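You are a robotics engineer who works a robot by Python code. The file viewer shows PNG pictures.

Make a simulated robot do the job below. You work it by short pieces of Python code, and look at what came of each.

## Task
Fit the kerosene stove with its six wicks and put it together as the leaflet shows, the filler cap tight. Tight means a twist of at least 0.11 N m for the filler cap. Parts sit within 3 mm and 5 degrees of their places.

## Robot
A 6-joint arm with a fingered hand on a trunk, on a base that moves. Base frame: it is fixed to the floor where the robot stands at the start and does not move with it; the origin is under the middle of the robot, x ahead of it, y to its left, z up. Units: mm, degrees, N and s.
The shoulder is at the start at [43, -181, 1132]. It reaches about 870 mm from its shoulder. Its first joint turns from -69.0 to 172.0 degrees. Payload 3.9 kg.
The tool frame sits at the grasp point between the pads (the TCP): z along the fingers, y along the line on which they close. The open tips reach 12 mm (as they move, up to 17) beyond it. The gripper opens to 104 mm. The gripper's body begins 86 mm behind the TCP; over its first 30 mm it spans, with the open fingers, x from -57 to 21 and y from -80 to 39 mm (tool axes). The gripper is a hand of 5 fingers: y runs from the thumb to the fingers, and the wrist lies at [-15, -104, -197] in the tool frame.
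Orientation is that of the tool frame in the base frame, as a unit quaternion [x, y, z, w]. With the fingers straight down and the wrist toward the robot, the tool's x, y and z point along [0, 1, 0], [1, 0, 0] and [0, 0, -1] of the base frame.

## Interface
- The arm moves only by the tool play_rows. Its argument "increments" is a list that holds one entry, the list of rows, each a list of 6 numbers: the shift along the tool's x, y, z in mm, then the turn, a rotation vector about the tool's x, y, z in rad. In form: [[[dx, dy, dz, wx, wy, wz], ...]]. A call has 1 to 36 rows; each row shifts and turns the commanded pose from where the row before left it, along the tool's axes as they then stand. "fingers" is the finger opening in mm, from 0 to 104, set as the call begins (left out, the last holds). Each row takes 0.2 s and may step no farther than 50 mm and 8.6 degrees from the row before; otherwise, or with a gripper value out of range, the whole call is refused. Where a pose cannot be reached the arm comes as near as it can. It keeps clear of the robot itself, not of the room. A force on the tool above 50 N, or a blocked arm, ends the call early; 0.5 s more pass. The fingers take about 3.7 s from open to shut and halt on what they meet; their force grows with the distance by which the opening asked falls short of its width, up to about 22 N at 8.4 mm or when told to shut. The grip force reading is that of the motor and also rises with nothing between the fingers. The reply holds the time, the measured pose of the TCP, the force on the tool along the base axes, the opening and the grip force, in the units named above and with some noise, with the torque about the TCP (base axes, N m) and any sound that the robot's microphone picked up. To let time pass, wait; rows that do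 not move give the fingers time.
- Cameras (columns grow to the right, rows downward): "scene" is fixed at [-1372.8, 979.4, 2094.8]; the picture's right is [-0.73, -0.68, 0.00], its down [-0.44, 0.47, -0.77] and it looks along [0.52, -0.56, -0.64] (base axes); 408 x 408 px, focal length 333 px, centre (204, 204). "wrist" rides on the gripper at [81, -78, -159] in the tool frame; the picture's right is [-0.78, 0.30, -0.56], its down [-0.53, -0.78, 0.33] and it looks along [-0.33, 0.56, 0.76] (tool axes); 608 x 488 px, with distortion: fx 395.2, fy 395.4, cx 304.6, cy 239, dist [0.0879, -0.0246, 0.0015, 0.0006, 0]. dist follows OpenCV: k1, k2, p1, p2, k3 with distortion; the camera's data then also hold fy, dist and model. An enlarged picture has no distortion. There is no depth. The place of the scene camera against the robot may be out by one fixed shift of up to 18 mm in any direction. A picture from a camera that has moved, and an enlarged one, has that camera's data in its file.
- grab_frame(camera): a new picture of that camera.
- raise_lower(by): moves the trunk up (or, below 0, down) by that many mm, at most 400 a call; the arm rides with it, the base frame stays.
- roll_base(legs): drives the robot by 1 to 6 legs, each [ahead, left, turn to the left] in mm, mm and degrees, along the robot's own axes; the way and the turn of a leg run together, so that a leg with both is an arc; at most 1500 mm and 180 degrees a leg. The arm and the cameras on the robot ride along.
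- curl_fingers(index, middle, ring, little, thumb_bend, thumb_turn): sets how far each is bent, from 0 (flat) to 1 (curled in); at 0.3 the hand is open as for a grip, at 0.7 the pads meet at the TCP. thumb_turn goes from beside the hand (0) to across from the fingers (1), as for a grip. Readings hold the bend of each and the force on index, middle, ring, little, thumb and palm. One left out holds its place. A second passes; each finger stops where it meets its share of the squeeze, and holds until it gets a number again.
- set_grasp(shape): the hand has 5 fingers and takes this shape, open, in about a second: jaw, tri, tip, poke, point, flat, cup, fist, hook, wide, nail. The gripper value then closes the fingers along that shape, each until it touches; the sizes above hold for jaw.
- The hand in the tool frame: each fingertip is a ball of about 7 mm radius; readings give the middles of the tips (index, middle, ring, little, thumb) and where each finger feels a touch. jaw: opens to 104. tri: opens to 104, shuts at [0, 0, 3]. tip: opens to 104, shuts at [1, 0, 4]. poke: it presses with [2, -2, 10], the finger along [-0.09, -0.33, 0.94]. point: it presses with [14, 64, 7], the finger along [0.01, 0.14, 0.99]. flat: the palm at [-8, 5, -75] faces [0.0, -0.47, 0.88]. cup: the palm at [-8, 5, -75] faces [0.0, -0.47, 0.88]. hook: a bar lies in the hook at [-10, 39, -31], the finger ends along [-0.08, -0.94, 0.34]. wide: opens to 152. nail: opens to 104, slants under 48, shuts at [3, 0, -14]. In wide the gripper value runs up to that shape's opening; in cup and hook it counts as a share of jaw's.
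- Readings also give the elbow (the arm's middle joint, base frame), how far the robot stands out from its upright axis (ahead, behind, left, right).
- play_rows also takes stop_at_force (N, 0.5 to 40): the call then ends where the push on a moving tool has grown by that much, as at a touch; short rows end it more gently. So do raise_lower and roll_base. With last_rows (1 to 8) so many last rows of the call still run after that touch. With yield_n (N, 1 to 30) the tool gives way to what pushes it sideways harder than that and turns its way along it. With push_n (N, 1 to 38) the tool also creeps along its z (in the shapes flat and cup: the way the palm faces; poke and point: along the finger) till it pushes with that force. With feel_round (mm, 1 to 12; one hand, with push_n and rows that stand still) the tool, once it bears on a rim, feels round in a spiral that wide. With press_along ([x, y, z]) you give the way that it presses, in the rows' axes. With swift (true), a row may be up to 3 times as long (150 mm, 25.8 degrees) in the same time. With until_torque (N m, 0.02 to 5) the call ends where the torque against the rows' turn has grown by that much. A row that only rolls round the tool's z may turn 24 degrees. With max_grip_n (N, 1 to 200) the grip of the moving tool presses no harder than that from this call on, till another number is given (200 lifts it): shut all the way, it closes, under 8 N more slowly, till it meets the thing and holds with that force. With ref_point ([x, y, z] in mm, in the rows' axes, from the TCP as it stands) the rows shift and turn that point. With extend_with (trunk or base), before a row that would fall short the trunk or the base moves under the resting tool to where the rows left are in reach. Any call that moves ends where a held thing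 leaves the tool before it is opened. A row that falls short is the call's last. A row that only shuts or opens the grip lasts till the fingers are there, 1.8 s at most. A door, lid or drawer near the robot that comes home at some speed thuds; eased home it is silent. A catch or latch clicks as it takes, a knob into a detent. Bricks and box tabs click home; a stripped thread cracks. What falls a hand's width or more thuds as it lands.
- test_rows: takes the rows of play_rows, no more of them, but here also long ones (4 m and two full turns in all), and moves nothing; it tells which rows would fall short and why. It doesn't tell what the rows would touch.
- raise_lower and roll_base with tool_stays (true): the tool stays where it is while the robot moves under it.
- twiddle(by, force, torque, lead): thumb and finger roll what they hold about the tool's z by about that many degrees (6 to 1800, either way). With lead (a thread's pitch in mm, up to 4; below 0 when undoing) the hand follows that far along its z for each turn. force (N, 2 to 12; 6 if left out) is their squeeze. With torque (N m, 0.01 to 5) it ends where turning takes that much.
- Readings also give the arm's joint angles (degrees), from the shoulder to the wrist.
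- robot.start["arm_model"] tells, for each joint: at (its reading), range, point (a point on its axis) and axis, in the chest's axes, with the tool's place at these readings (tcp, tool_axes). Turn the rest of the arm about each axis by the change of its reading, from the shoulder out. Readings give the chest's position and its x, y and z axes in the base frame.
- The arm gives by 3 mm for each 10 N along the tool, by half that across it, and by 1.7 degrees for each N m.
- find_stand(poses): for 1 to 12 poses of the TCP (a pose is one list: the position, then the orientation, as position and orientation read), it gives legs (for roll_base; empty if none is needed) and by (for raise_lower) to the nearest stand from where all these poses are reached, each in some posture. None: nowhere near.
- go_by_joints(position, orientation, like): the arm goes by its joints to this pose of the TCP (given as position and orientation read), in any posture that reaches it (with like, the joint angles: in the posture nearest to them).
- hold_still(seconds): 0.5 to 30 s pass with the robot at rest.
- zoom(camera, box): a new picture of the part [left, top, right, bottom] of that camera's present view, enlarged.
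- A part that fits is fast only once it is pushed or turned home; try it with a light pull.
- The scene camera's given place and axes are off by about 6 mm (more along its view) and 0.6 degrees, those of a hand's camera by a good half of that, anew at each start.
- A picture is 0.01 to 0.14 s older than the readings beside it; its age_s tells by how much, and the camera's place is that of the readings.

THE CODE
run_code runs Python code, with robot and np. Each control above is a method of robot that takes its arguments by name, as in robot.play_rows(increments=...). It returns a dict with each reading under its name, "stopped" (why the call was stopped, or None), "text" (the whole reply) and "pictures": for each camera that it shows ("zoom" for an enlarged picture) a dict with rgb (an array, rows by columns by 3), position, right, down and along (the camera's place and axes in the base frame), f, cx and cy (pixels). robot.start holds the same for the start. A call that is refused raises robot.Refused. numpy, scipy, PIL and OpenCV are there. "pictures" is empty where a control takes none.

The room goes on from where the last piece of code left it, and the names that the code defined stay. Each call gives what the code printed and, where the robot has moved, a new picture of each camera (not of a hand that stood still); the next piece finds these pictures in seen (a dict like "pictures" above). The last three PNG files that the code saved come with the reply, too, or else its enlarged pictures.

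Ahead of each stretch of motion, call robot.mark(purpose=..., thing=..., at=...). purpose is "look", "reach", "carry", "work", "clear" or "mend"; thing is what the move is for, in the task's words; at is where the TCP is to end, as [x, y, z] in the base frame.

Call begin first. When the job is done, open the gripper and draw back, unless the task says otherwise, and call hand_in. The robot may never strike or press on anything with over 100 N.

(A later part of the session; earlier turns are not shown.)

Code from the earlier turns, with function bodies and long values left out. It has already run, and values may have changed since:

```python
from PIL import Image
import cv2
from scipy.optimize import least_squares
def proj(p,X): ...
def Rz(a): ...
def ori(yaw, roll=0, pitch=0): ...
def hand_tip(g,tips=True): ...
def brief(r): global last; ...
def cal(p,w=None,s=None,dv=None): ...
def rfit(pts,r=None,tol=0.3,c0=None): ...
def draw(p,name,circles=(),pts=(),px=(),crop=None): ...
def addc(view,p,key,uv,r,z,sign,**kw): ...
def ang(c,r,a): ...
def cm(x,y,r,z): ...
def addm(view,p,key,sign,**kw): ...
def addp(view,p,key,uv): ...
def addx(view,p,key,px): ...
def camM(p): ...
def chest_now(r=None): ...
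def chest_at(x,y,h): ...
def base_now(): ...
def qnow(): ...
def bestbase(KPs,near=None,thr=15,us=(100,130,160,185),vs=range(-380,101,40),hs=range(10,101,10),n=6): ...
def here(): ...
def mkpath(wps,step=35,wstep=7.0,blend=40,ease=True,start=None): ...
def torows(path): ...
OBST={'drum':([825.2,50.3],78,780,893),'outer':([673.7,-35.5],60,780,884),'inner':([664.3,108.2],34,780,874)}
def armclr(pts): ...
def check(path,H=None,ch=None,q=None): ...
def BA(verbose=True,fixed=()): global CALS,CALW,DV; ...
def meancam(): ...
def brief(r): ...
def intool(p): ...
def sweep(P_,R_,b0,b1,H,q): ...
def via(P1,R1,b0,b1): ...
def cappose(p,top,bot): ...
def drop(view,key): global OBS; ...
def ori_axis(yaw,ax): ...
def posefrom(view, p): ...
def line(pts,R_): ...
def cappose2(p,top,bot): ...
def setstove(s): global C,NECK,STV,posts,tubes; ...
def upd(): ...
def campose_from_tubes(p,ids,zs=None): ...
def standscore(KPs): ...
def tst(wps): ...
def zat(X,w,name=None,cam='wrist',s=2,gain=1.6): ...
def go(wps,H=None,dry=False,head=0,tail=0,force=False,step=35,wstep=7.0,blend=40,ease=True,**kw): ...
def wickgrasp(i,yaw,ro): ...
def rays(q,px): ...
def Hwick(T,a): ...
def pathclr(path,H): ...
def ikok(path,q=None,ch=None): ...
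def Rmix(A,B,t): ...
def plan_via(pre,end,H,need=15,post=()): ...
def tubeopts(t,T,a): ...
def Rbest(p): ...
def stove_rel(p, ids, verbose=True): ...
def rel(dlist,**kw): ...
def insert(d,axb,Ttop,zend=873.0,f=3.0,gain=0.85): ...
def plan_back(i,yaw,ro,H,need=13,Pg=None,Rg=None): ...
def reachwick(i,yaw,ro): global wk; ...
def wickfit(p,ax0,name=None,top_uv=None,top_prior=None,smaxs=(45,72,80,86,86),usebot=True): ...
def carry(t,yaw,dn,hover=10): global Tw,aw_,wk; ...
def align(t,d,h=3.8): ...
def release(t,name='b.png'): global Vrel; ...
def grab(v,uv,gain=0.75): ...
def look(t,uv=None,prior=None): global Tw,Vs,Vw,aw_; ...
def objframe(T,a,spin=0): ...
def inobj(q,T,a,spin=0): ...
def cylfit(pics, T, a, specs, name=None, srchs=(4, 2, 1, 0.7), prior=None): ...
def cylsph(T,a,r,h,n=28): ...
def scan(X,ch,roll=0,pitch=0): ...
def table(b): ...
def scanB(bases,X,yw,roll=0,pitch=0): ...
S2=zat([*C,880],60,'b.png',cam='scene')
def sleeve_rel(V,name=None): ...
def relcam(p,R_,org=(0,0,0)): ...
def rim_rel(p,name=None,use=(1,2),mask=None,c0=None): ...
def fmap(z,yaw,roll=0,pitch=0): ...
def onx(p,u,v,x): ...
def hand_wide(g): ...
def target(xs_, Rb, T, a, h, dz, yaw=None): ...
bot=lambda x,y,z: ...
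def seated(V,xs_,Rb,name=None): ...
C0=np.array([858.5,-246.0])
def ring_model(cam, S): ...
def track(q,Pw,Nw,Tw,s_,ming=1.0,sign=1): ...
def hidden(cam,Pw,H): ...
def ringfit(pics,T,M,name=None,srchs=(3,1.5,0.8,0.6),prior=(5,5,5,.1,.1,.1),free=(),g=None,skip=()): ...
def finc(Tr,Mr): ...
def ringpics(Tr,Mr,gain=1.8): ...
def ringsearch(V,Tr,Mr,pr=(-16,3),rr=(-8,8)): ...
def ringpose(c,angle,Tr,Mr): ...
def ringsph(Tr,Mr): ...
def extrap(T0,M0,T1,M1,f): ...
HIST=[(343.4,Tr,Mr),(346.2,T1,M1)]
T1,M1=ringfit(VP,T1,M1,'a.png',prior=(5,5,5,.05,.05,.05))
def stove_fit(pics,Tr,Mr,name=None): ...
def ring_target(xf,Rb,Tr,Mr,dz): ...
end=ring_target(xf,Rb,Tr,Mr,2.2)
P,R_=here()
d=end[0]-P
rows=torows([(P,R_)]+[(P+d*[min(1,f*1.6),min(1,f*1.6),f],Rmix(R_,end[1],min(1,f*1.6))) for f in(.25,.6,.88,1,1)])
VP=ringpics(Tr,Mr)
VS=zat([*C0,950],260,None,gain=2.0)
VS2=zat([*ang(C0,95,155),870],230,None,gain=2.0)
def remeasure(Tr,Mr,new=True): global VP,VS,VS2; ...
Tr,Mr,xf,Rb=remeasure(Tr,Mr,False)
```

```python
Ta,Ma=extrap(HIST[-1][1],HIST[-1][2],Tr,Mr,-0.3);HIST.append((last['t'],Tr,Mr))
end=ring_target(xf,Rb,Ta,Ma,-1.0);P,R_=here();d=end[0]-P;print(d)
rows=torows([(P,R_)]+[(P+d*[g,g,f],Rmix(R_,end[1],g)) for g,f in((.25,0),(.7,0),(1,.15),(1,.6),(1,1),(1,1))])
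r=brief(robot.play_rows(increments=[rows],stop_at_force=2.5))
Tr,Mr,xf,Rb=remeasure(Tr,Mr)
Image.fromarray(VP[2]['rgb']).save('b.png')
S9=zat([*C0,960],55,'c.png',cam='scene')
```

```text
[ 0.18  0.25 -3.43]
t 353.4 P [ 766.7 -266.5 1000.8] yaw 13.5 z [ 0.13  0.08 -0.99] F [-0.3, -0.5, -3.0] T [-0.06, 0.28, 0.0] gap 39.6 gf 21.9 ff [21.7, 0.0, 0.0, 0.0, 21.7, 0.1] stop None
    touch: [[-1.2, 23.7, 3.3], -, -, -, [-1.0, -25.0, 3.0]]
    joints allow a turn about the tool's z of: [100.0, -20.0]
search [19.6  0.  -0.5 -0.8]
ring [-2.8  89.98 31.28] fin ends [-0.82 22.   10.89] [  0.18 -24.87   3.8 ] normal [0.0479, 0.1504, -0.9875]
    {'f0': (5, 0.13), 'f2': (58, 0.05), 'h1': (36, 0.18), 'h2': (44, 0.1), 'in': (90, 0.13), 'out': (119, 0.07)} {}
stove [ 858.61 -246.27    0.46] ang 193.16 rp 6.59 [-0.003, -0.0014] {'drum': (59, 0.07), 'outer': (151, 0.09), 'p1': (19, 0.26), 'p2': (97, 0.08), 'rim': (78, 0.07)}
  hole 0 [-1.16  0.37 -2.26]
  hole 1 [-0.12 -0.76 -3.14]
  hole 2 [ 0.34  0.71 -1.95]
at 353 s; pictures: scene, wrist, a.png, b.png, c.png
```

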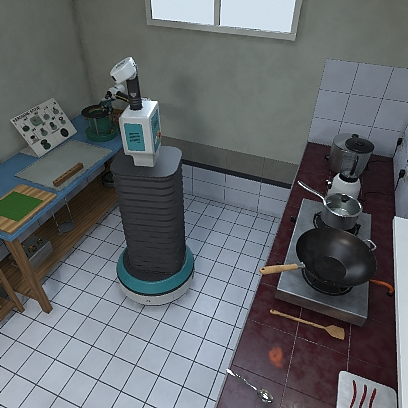

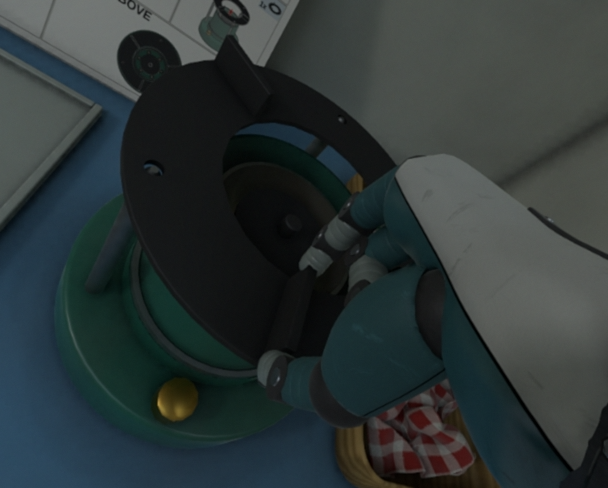

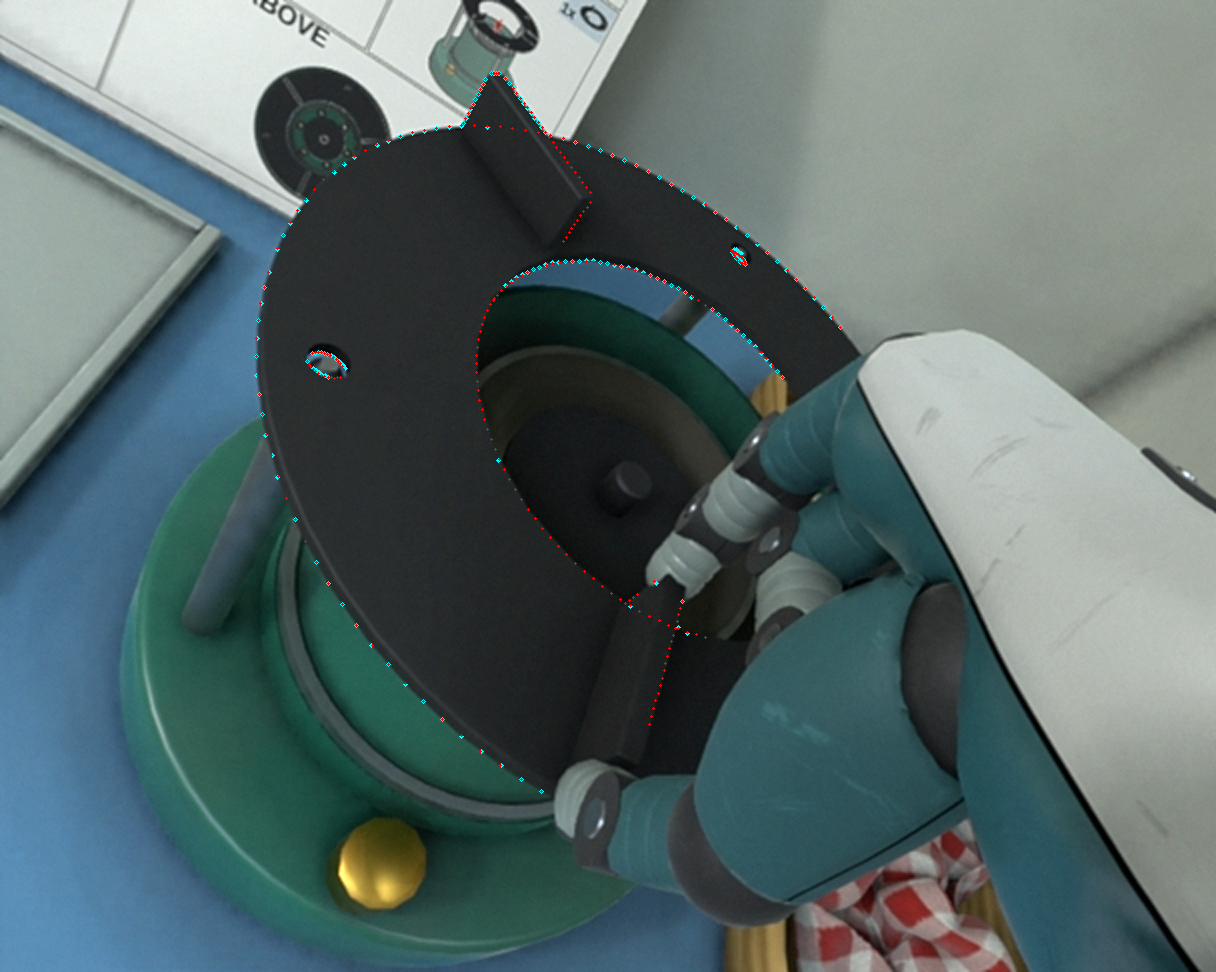

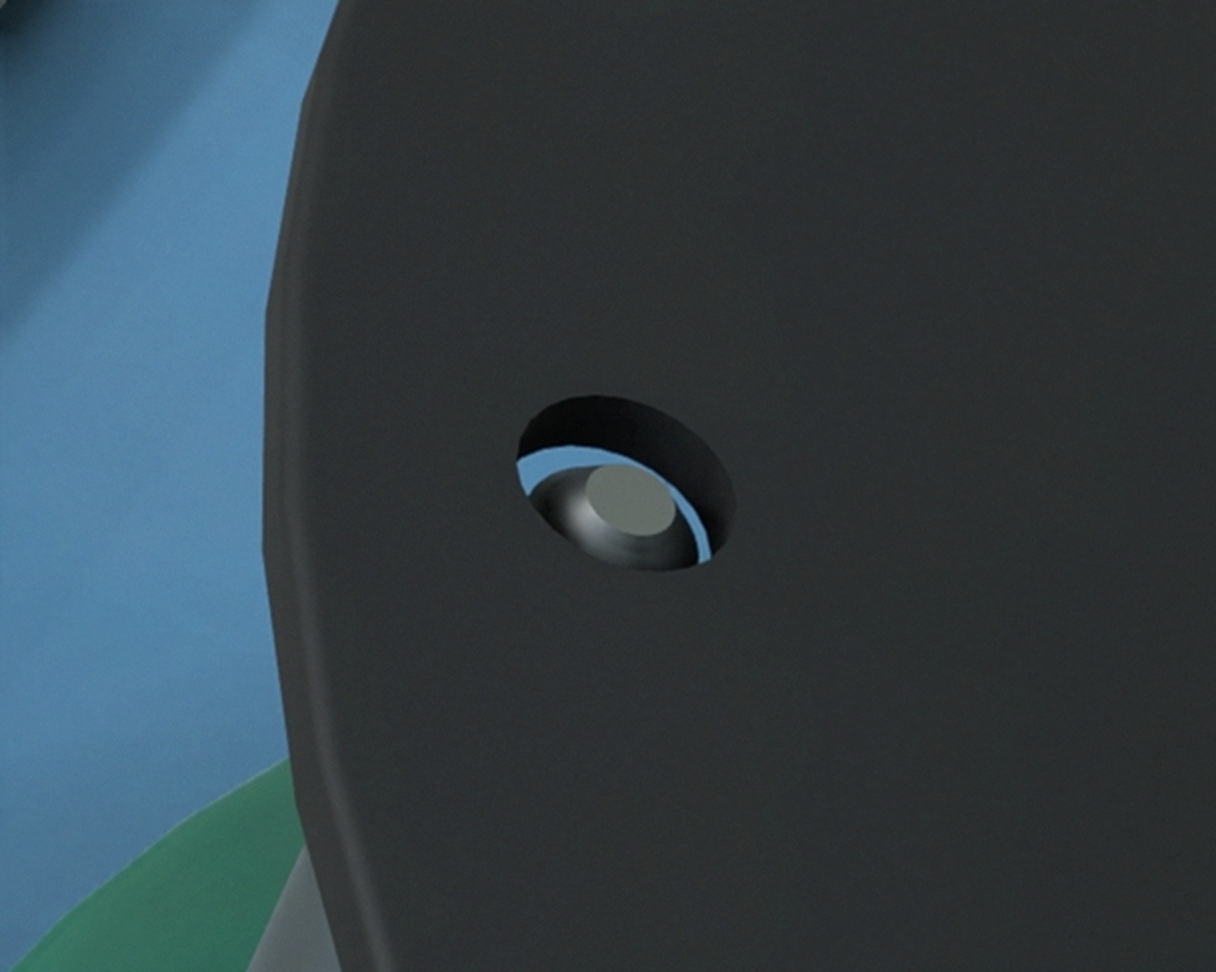

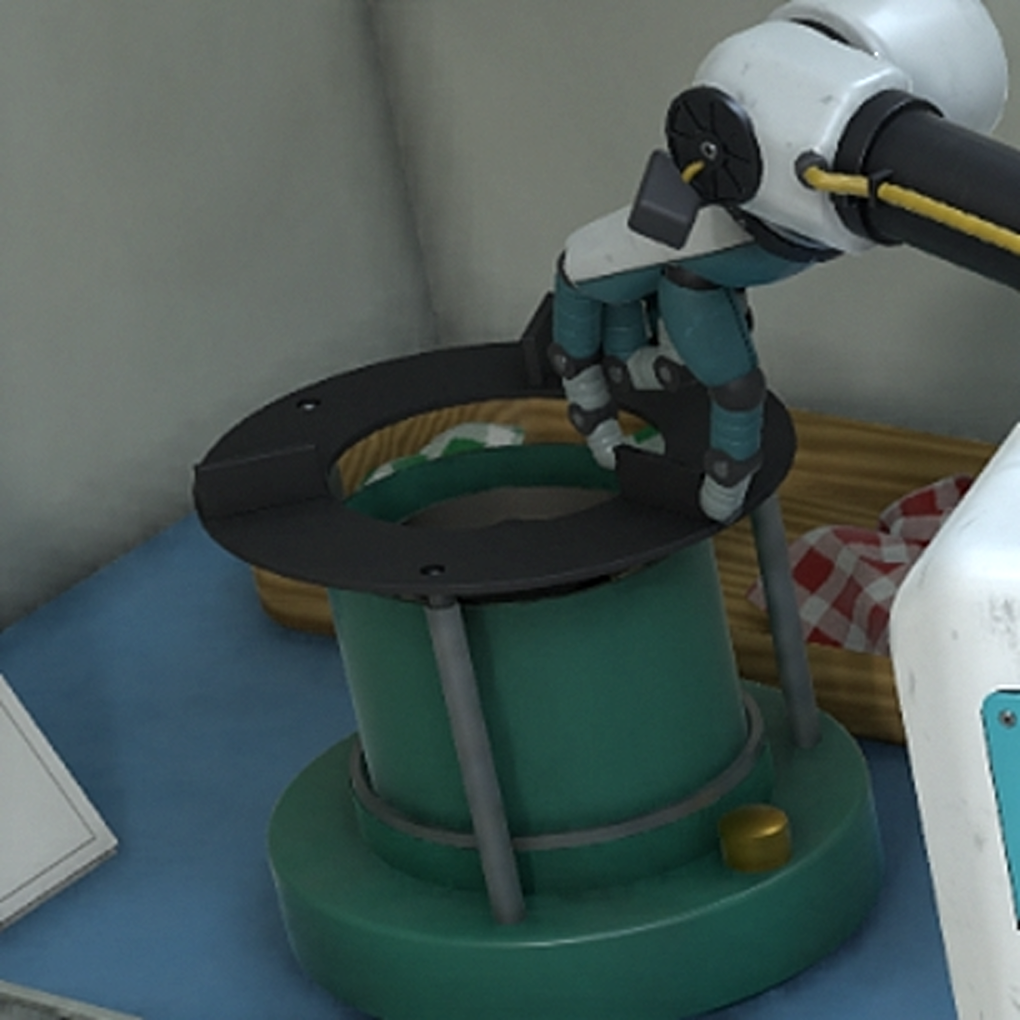

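```python
end=ring_target(xf,Rb,Tr,Mr,-15.0);P,R_=here();d=end[0]-P;print(d)
rows=torows([(P,R_)]+[(P+d*[g,g,f],Rmix(R_,end[1],g)) for g,f in((.4,.08),(.75,.24),(.75,.42),(.75,.58),(.75,.72),(.75,.83),(.75,.92),(.75,1),(.75,1),(.75,1))])
r=brief(robot.play_rows(increments=[rows],stop_at_force=4))
Tr,Mr,xf,Rb=remeasure(Tr,Mr)
Image.fromarray(VP[2]['rgb']).save('b.png')
S9=zat([*C0,960],55,'c.png',cam='scene')
```

```text
[  0.35  -0.87 -13.17]
t 356.0 P [ 767.2 -267.9  990.6] yaw 14.1 z [ 0.13  0.08 -0.99] F [1.4, 0.0, -0.5] T [-0.07, 0.19, -0.01] gap 39.6 gf 22.4 ff [22.0, 0.1, 0.0, 0.1, 21.1, 0.0] stop stopped in row 10: the force on the tool changed by as much as was asked; the commanded pose now lies on the row's line, as far along as the tool got
    mean force: [-0.87, 0.72, 1.34]
    touch: [[-1.2, 23.8, 3.0], -, -, -, [-0.8, -24.6, 3.0]]
    joints allow a turn about the tool's z of: [100.0, -20.0]
    stopped in row 10: the force on the tool changed by as much as was asked; the commanded pose now lies on the row's line, as far along as the tool got
search [17.6  1.   0.  -0.8]
ring [-2.36 90.57 29.45] fin ends [-0.89 22.26 10.18] [ -0.22 -24.73   3.86] normal [0.048, 0.1338, -0.9898]
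    {'f0': (9, 0.08), 'f2': (62, 0.04), 'h1': (24, 0.27), 'h2': (14, 0.35), 'in': (85, 0.13), 'out': (119, 0.06)} {}
stove [ 858.7  -246.04    0.47] ang 192.97 rp 6.59 [-0.0026, -0.0013] {'drum': (53, 0.06), 'outer': (150, 0.06), 'p1': (16, 0.47), 'p2': (84, 0.06), 'rim': (70, 0.06)}
  hole 0 [  0.67  -0.45 -11.27]
  hole 1 [-0.63  0.89 -8.68]
  hole 2 [ -1.14  -0.88 -11.29]
at 356 s; pictures: scene, wrist, a.png, b.png, c.png
```

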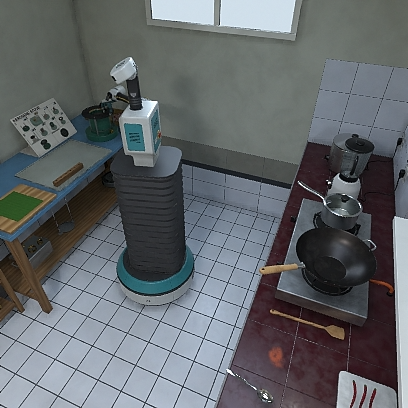

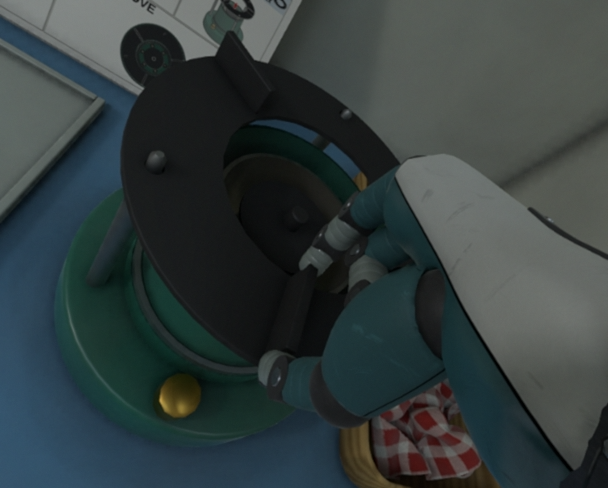

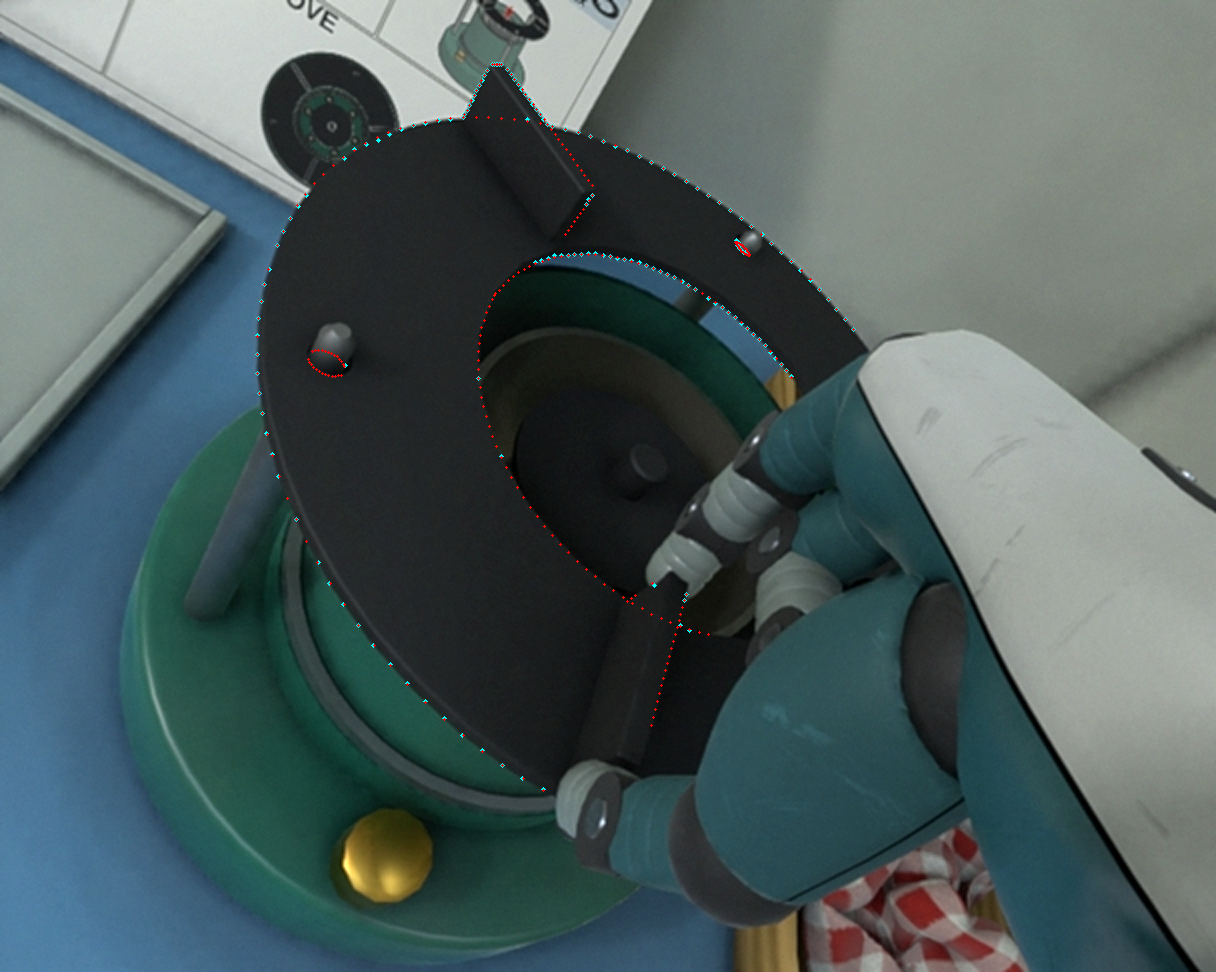

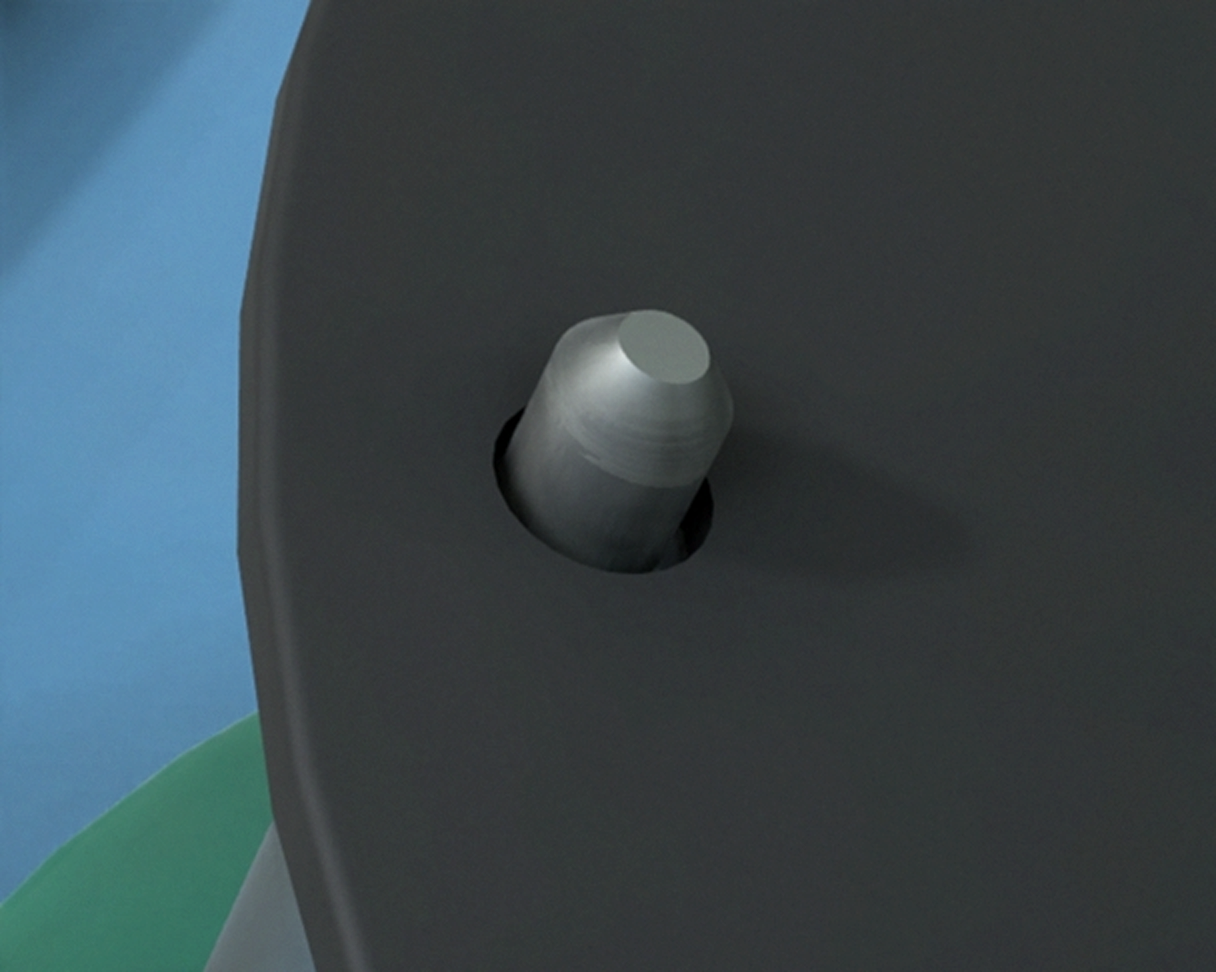

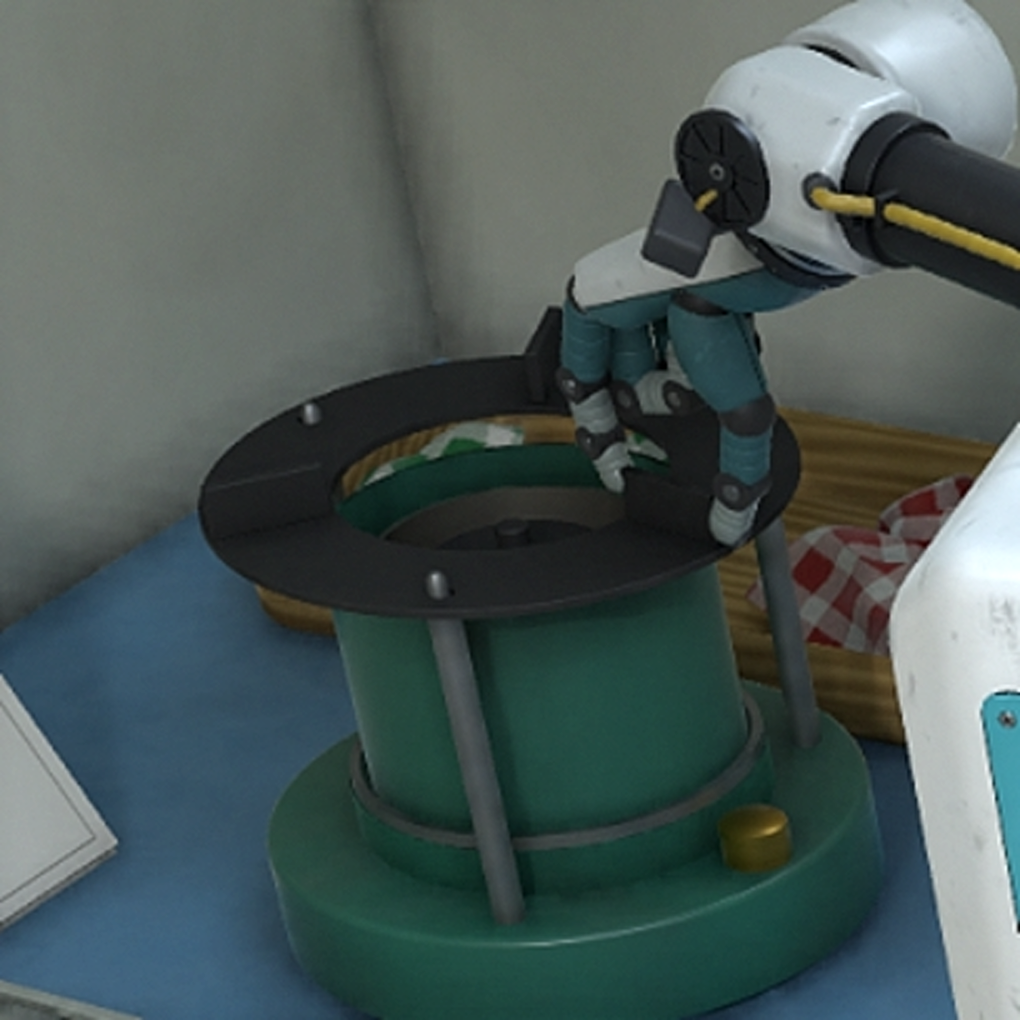

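```python
P,R_=here()
robot.mark(purpose='clear',thing='pan ring',at=[715.0,-130.0,1085.0])
r=brief(robot.play_rows(increments=[[[0.]*6]*2],fingers=72))
VP=ringpics(Tr,Mr);VS=zat([*C0,950],260,None,gain=2.0);VS2=zat([*ang(C0,95,155),870],230,None,gain=2.0)
xf,Rb=stove_fit([VP[0],VS,VS2],Tr,Mr)
T0=Rb.T@np.r_[xf[:2],981.3+3.6-12+xf[2]];M0=Rb.T@Rz(193.15)
Tr,Mr=ringfit(VP,T0,M0,'a.png',prior=(1,1,3,.02,.02,.01),skip=('h0','h1','h2'))
xf,Rb=stove_fit([VP[0],VS,VS2],Tr,Mr)
S9=zat([*C0,960],55,'c.png',cam='scene')
pc_=[ang(C0,105,13.15+120*k) for k in range(3)]
im=draw(cal(S2),None,circles=[(c,6.5,969.3) for c in pc_]+[(c,2,981.3) for c in pc_]);Image.fromarray(im[200:500,230:530]).resize((900,900),Image.LANCZOS).save('b.png')
```

```text
t 357.5 P [ 767.1 -267.9  990.5] yaw 14.1 z [ 0.13  0.08 -0.99] F [0.3, 0.1, -0.3] T [-0.03, -0.01, 0.0] gap 73.8 gf 0.1 ff [0.0, 0.1, 0.0, 0.0, 0.0, 0.0] stop None
    mean force: [0.14, 0.01, -0.07]
    joints allow a turn about the tool's z of: [100.0, -20.0]
stove [ 858.66 -246.08    0.46] ang 192.99 rp 6.59 [-0.0024, -0.0019] {'drum': (53, 0.07), 'outer': (148, 0.06), 'p1': (14, 0.46), 'p2': (89, 0.07), 'rim': (70, 0.05)}
  hole 0 [  0.52  -0.34 -11.57]
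  hole 1 [-0.75  0.99 -9.05]
  hole 2 [ -1.26  -0.76 -11.37]
ring [-2.44 90.74 30.34] fin ends [-0.83 22.75  9.98] [ -0.06 -24.13   2.91] normal [0.0485, 0.1498, -0.9875]
    {'f0': (25, 0.07), 'f2': (63, 0.05), 'in': (79, 0.1), 'out': (117, 0.08)} {}
stove [ 858.66 -246.08    0.46] ang 192.97 rp 6.59 [-0.0023, -0.0018] {'drum': (51, 0.06), 'outer': (148, 0.06), 'p1': (12, 0.45), 'p2': (91, 0.07), 'rim': (70, 0.05)}
  hole 0 [  0.67  -0.3  -11.52]
  hole 1 [ -0.48   0.92 -11.61]
  hole 2 [ -0.96  -0.68 -11.46]
at 358 s; pictures: scene, wrist, a.png, c.png, b.png
```

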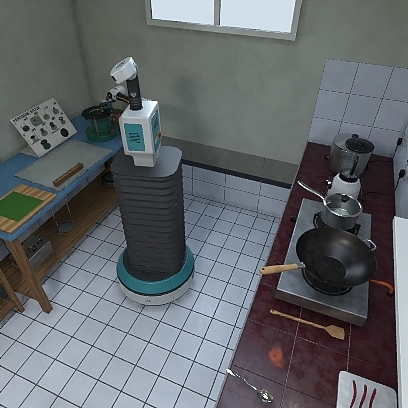

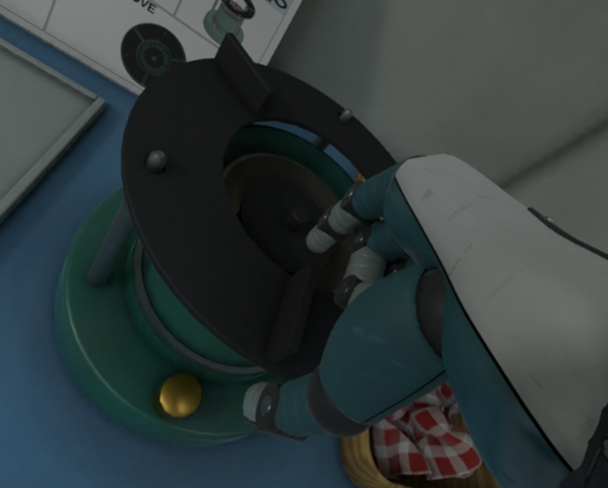

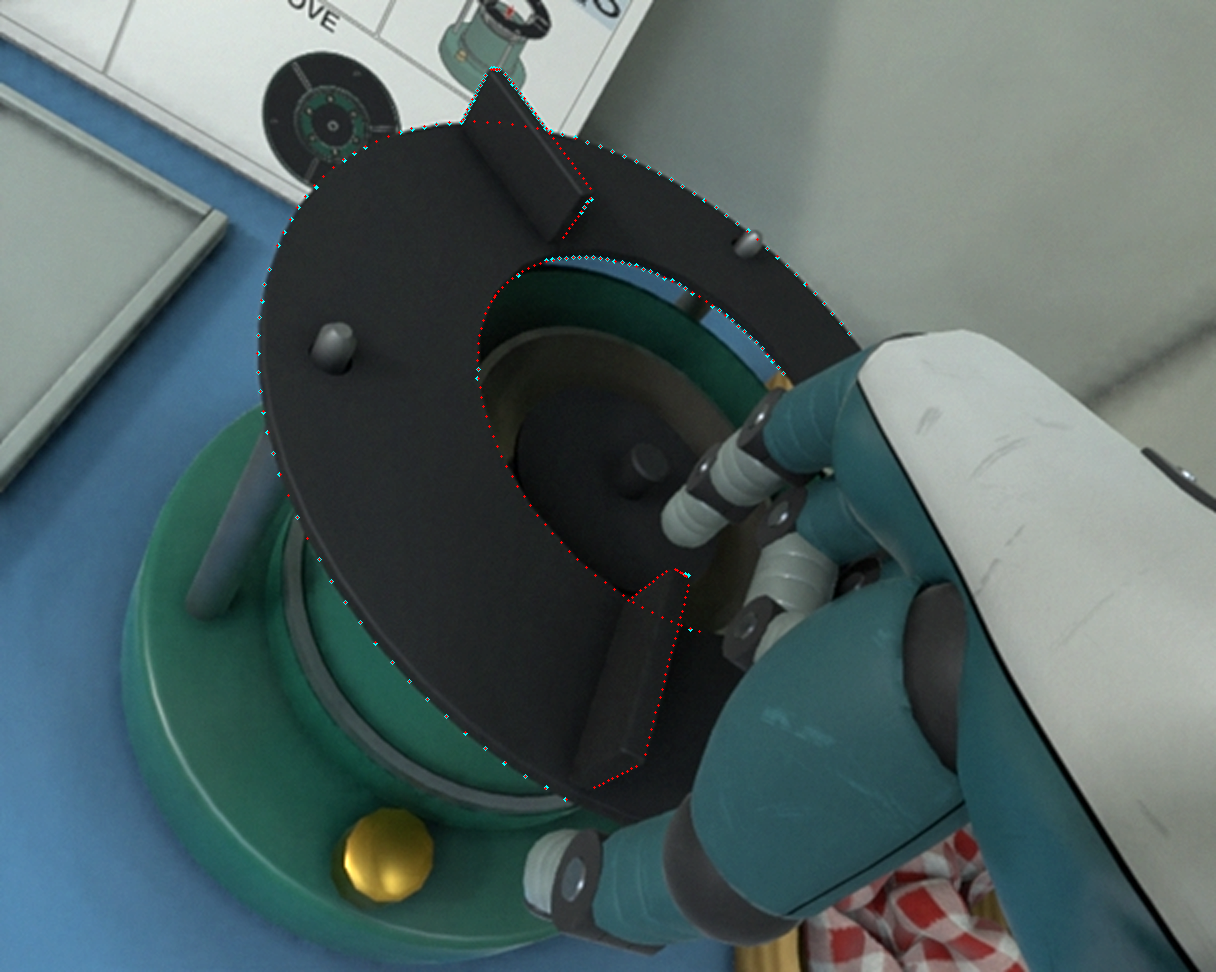

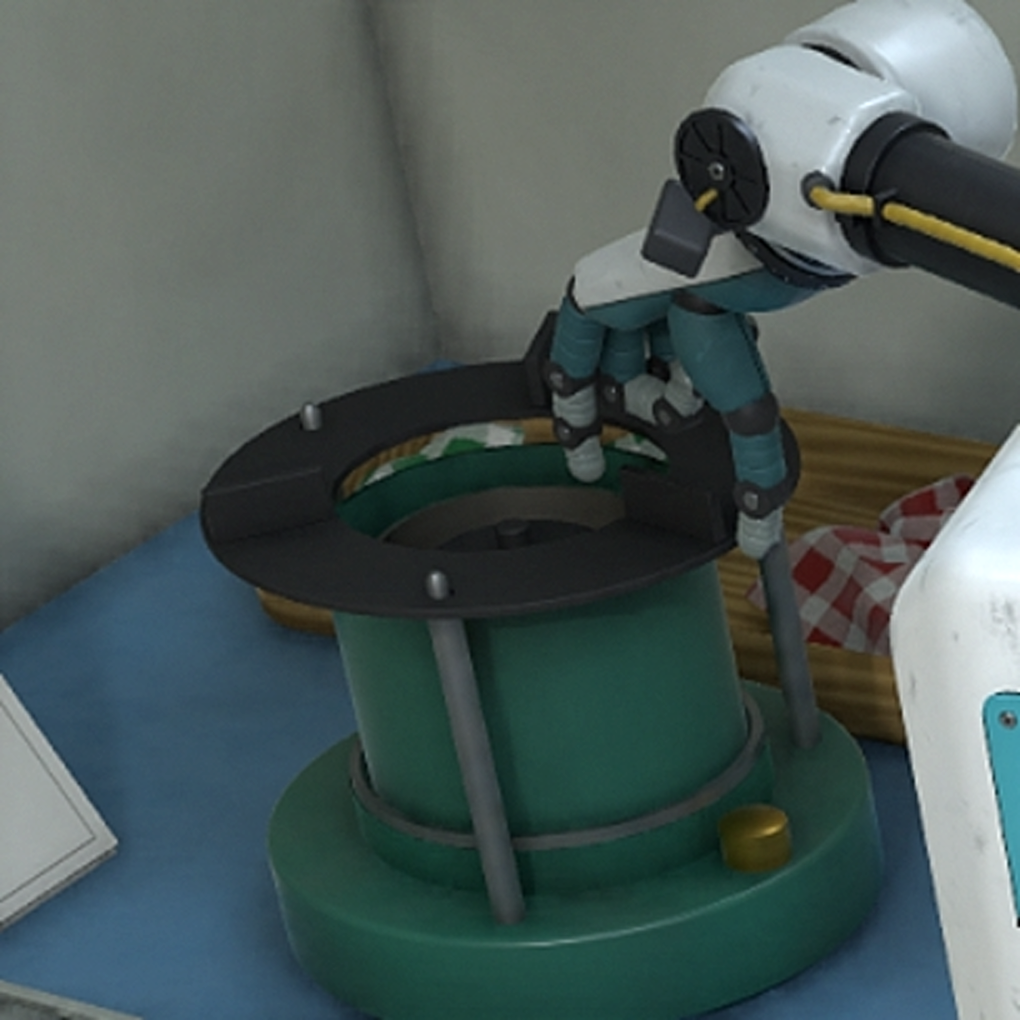

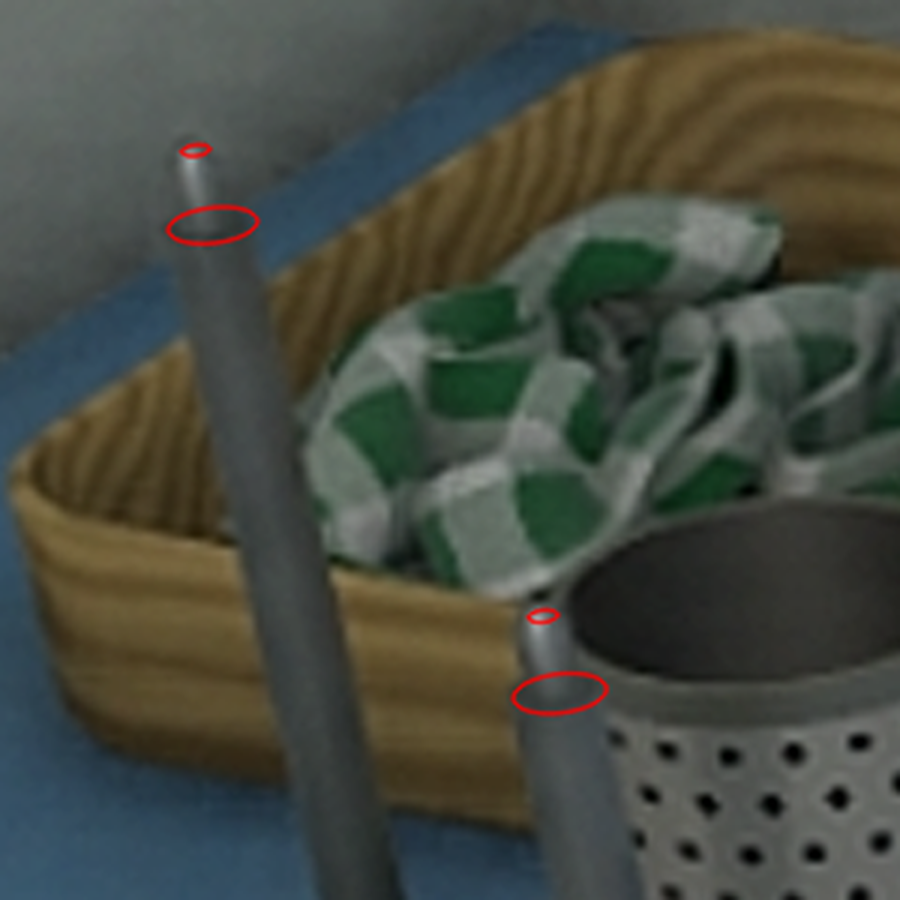

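```python
P,R_=here();OBST['ring']=(C0.copy(),121,965,996);H=hand_tip(104)
wps=[(P+[-3,3,75],R_),(np.array([745,-150,1085.]),ori(0)),(np.array([665,-70,1085.]),ori(-15))];bl=[30,60,0,0]
path=mkpath(wps,step=30,blend=bl);pc=pathclr(path,H);print(pc.round(),ikok(path))
assert pc[3:].min()>25 and ikok(path)>5
robot.mark(purpose='clear',thing='pan ring',at=[665.0,-70.0,1085.0])
r=go(wps,step=30,blend=bl,fingers=104)
VF=zat([*C0,920],260,'a.png',gain=2.2)
S10=zat([*C0,900],55,'b.png',cam='scene')
S11=zat([750,50,820],170,'c.png',cam='scene')
```

```text
[ -7.   3.  23.  46.  65.  73.  75.  77.  79.  86. 100. 111. 117.] 9.28706516812042
rows 12 margin 9 sing 42 err 0.3 arm (152, 'ring') hand (1000000000.0, '') q [  36.   33.   97.    5. -106.   40.]
t 360.6 P [ 666.   -71.5 1085.1] yaw -14.9 z [ 0.  0. -1.] F [0.5, 0.6, -0.7] T [0.01, 0.01, 0.01] gap 98.0 gf 0.0 ff [0.0, 0.0, 0.0, 0.1, 0.0, 0.1] stop None
    joints allow a turn about the tool's z of: [40.0, -110.0]
at 364 s; pictures: scene, wrist, a.png, b.png, c.png
```

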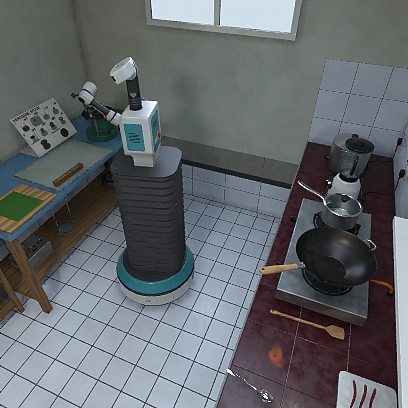

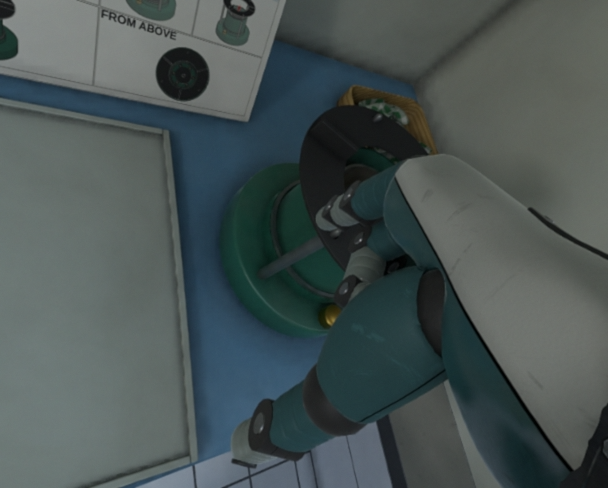

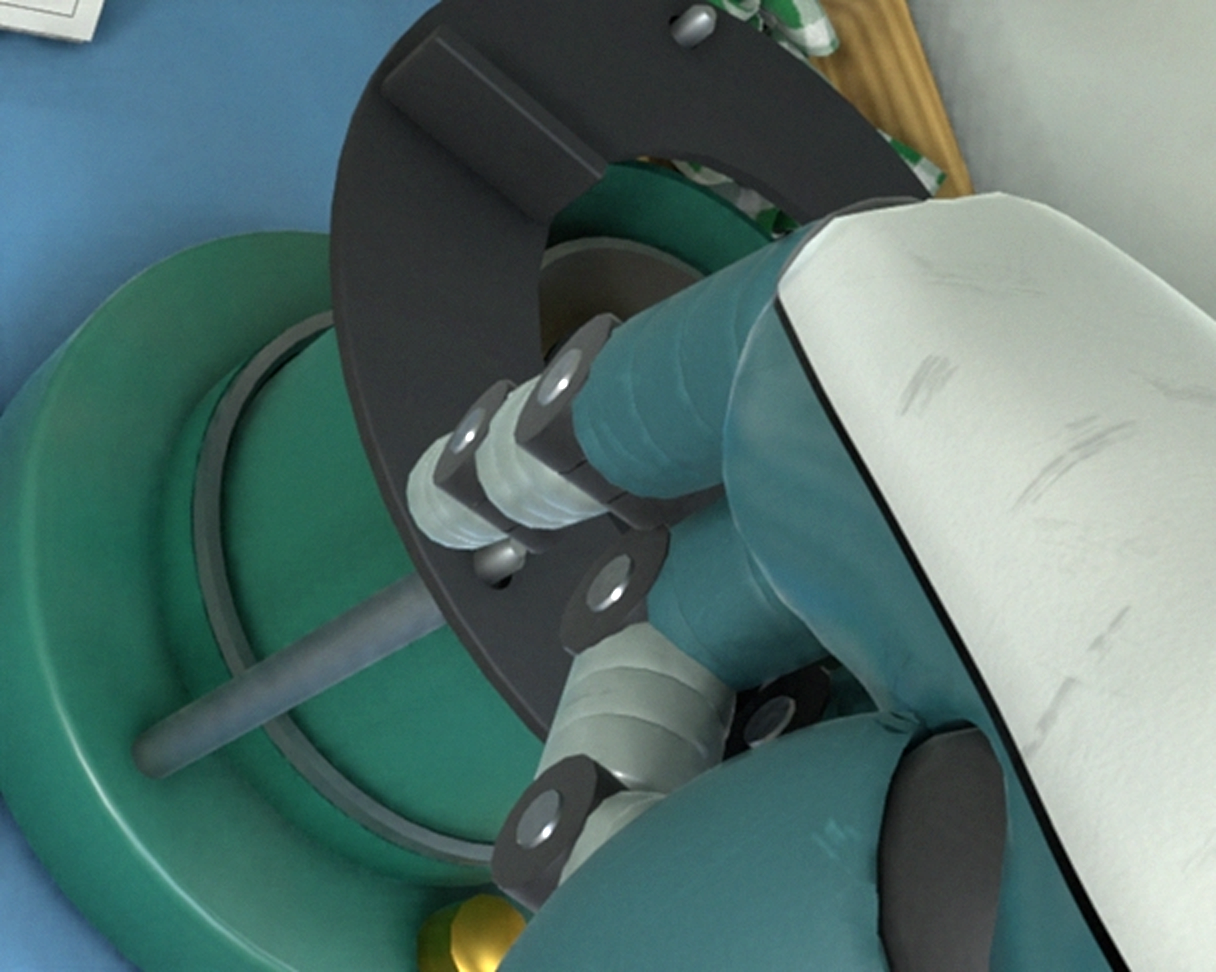

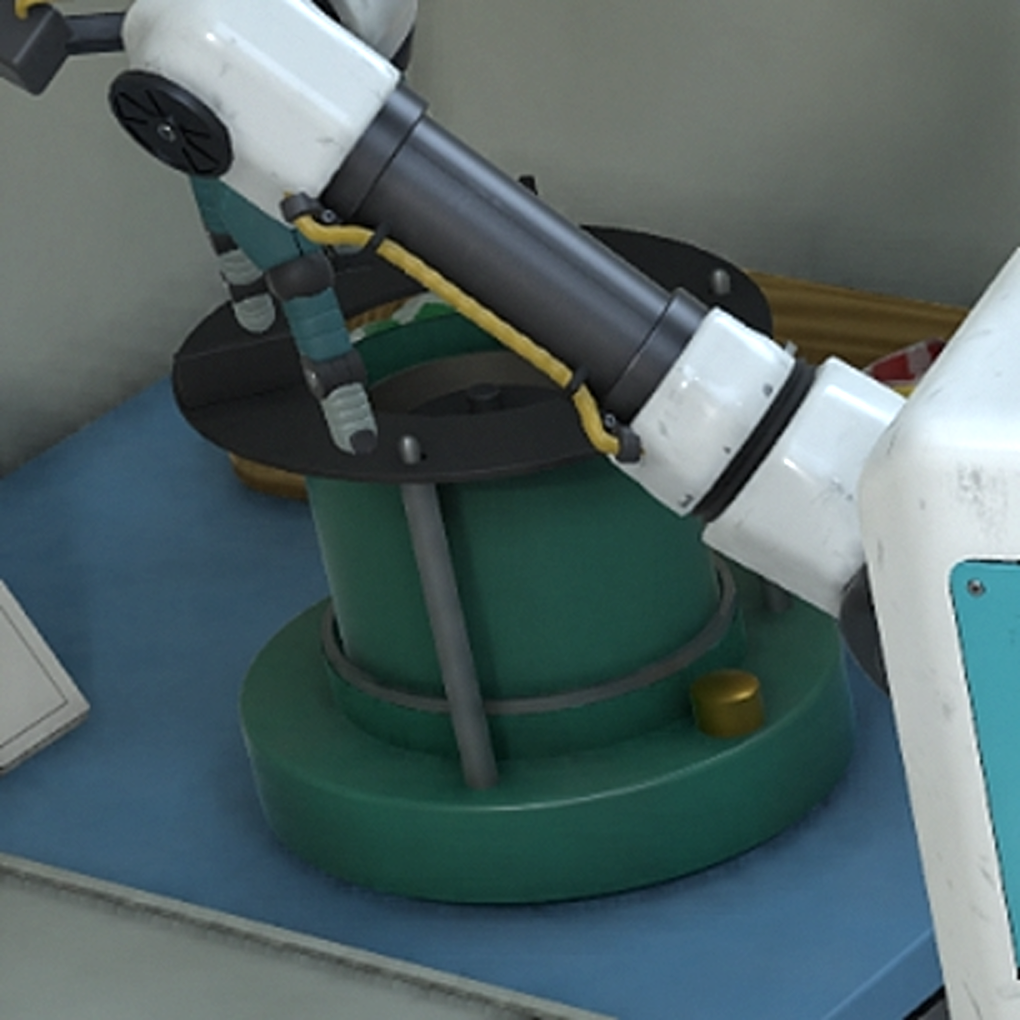

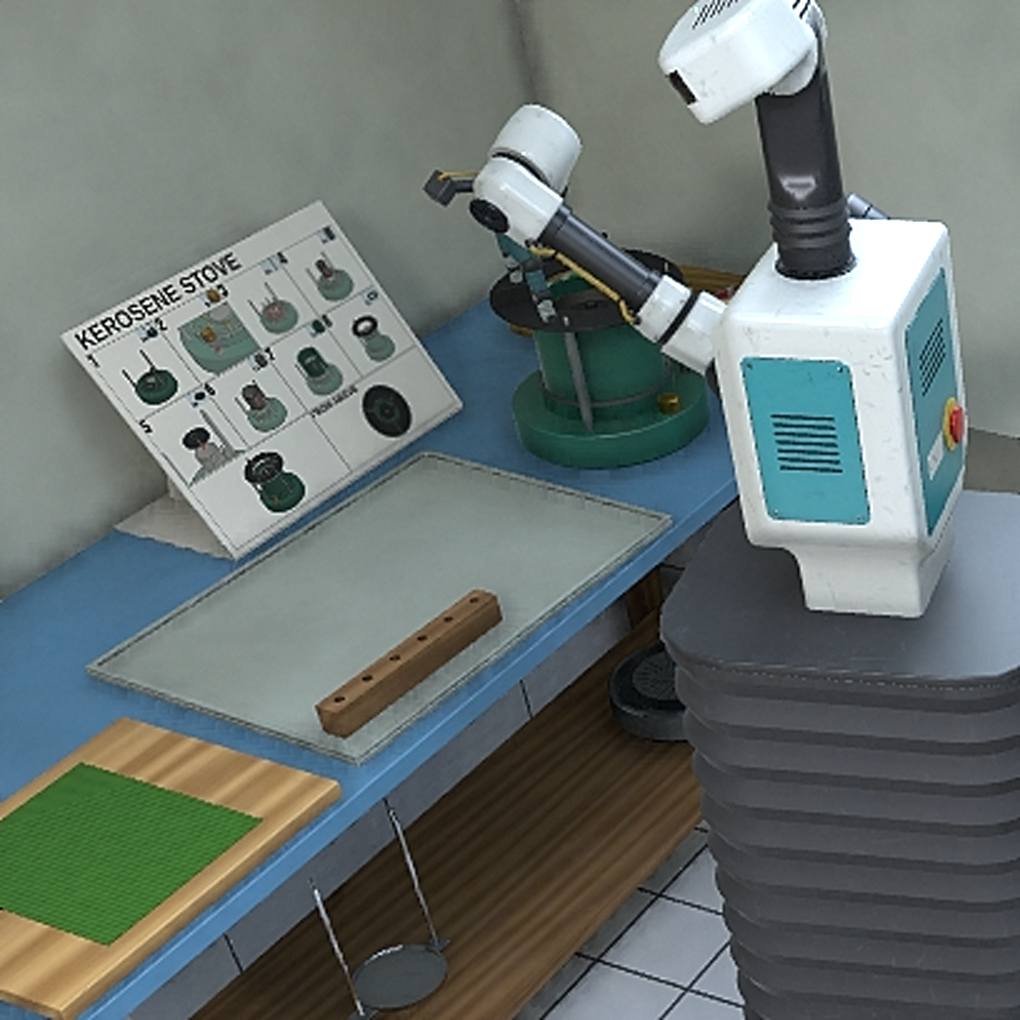

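Request:
hand_in()

```text
Handed in.
```

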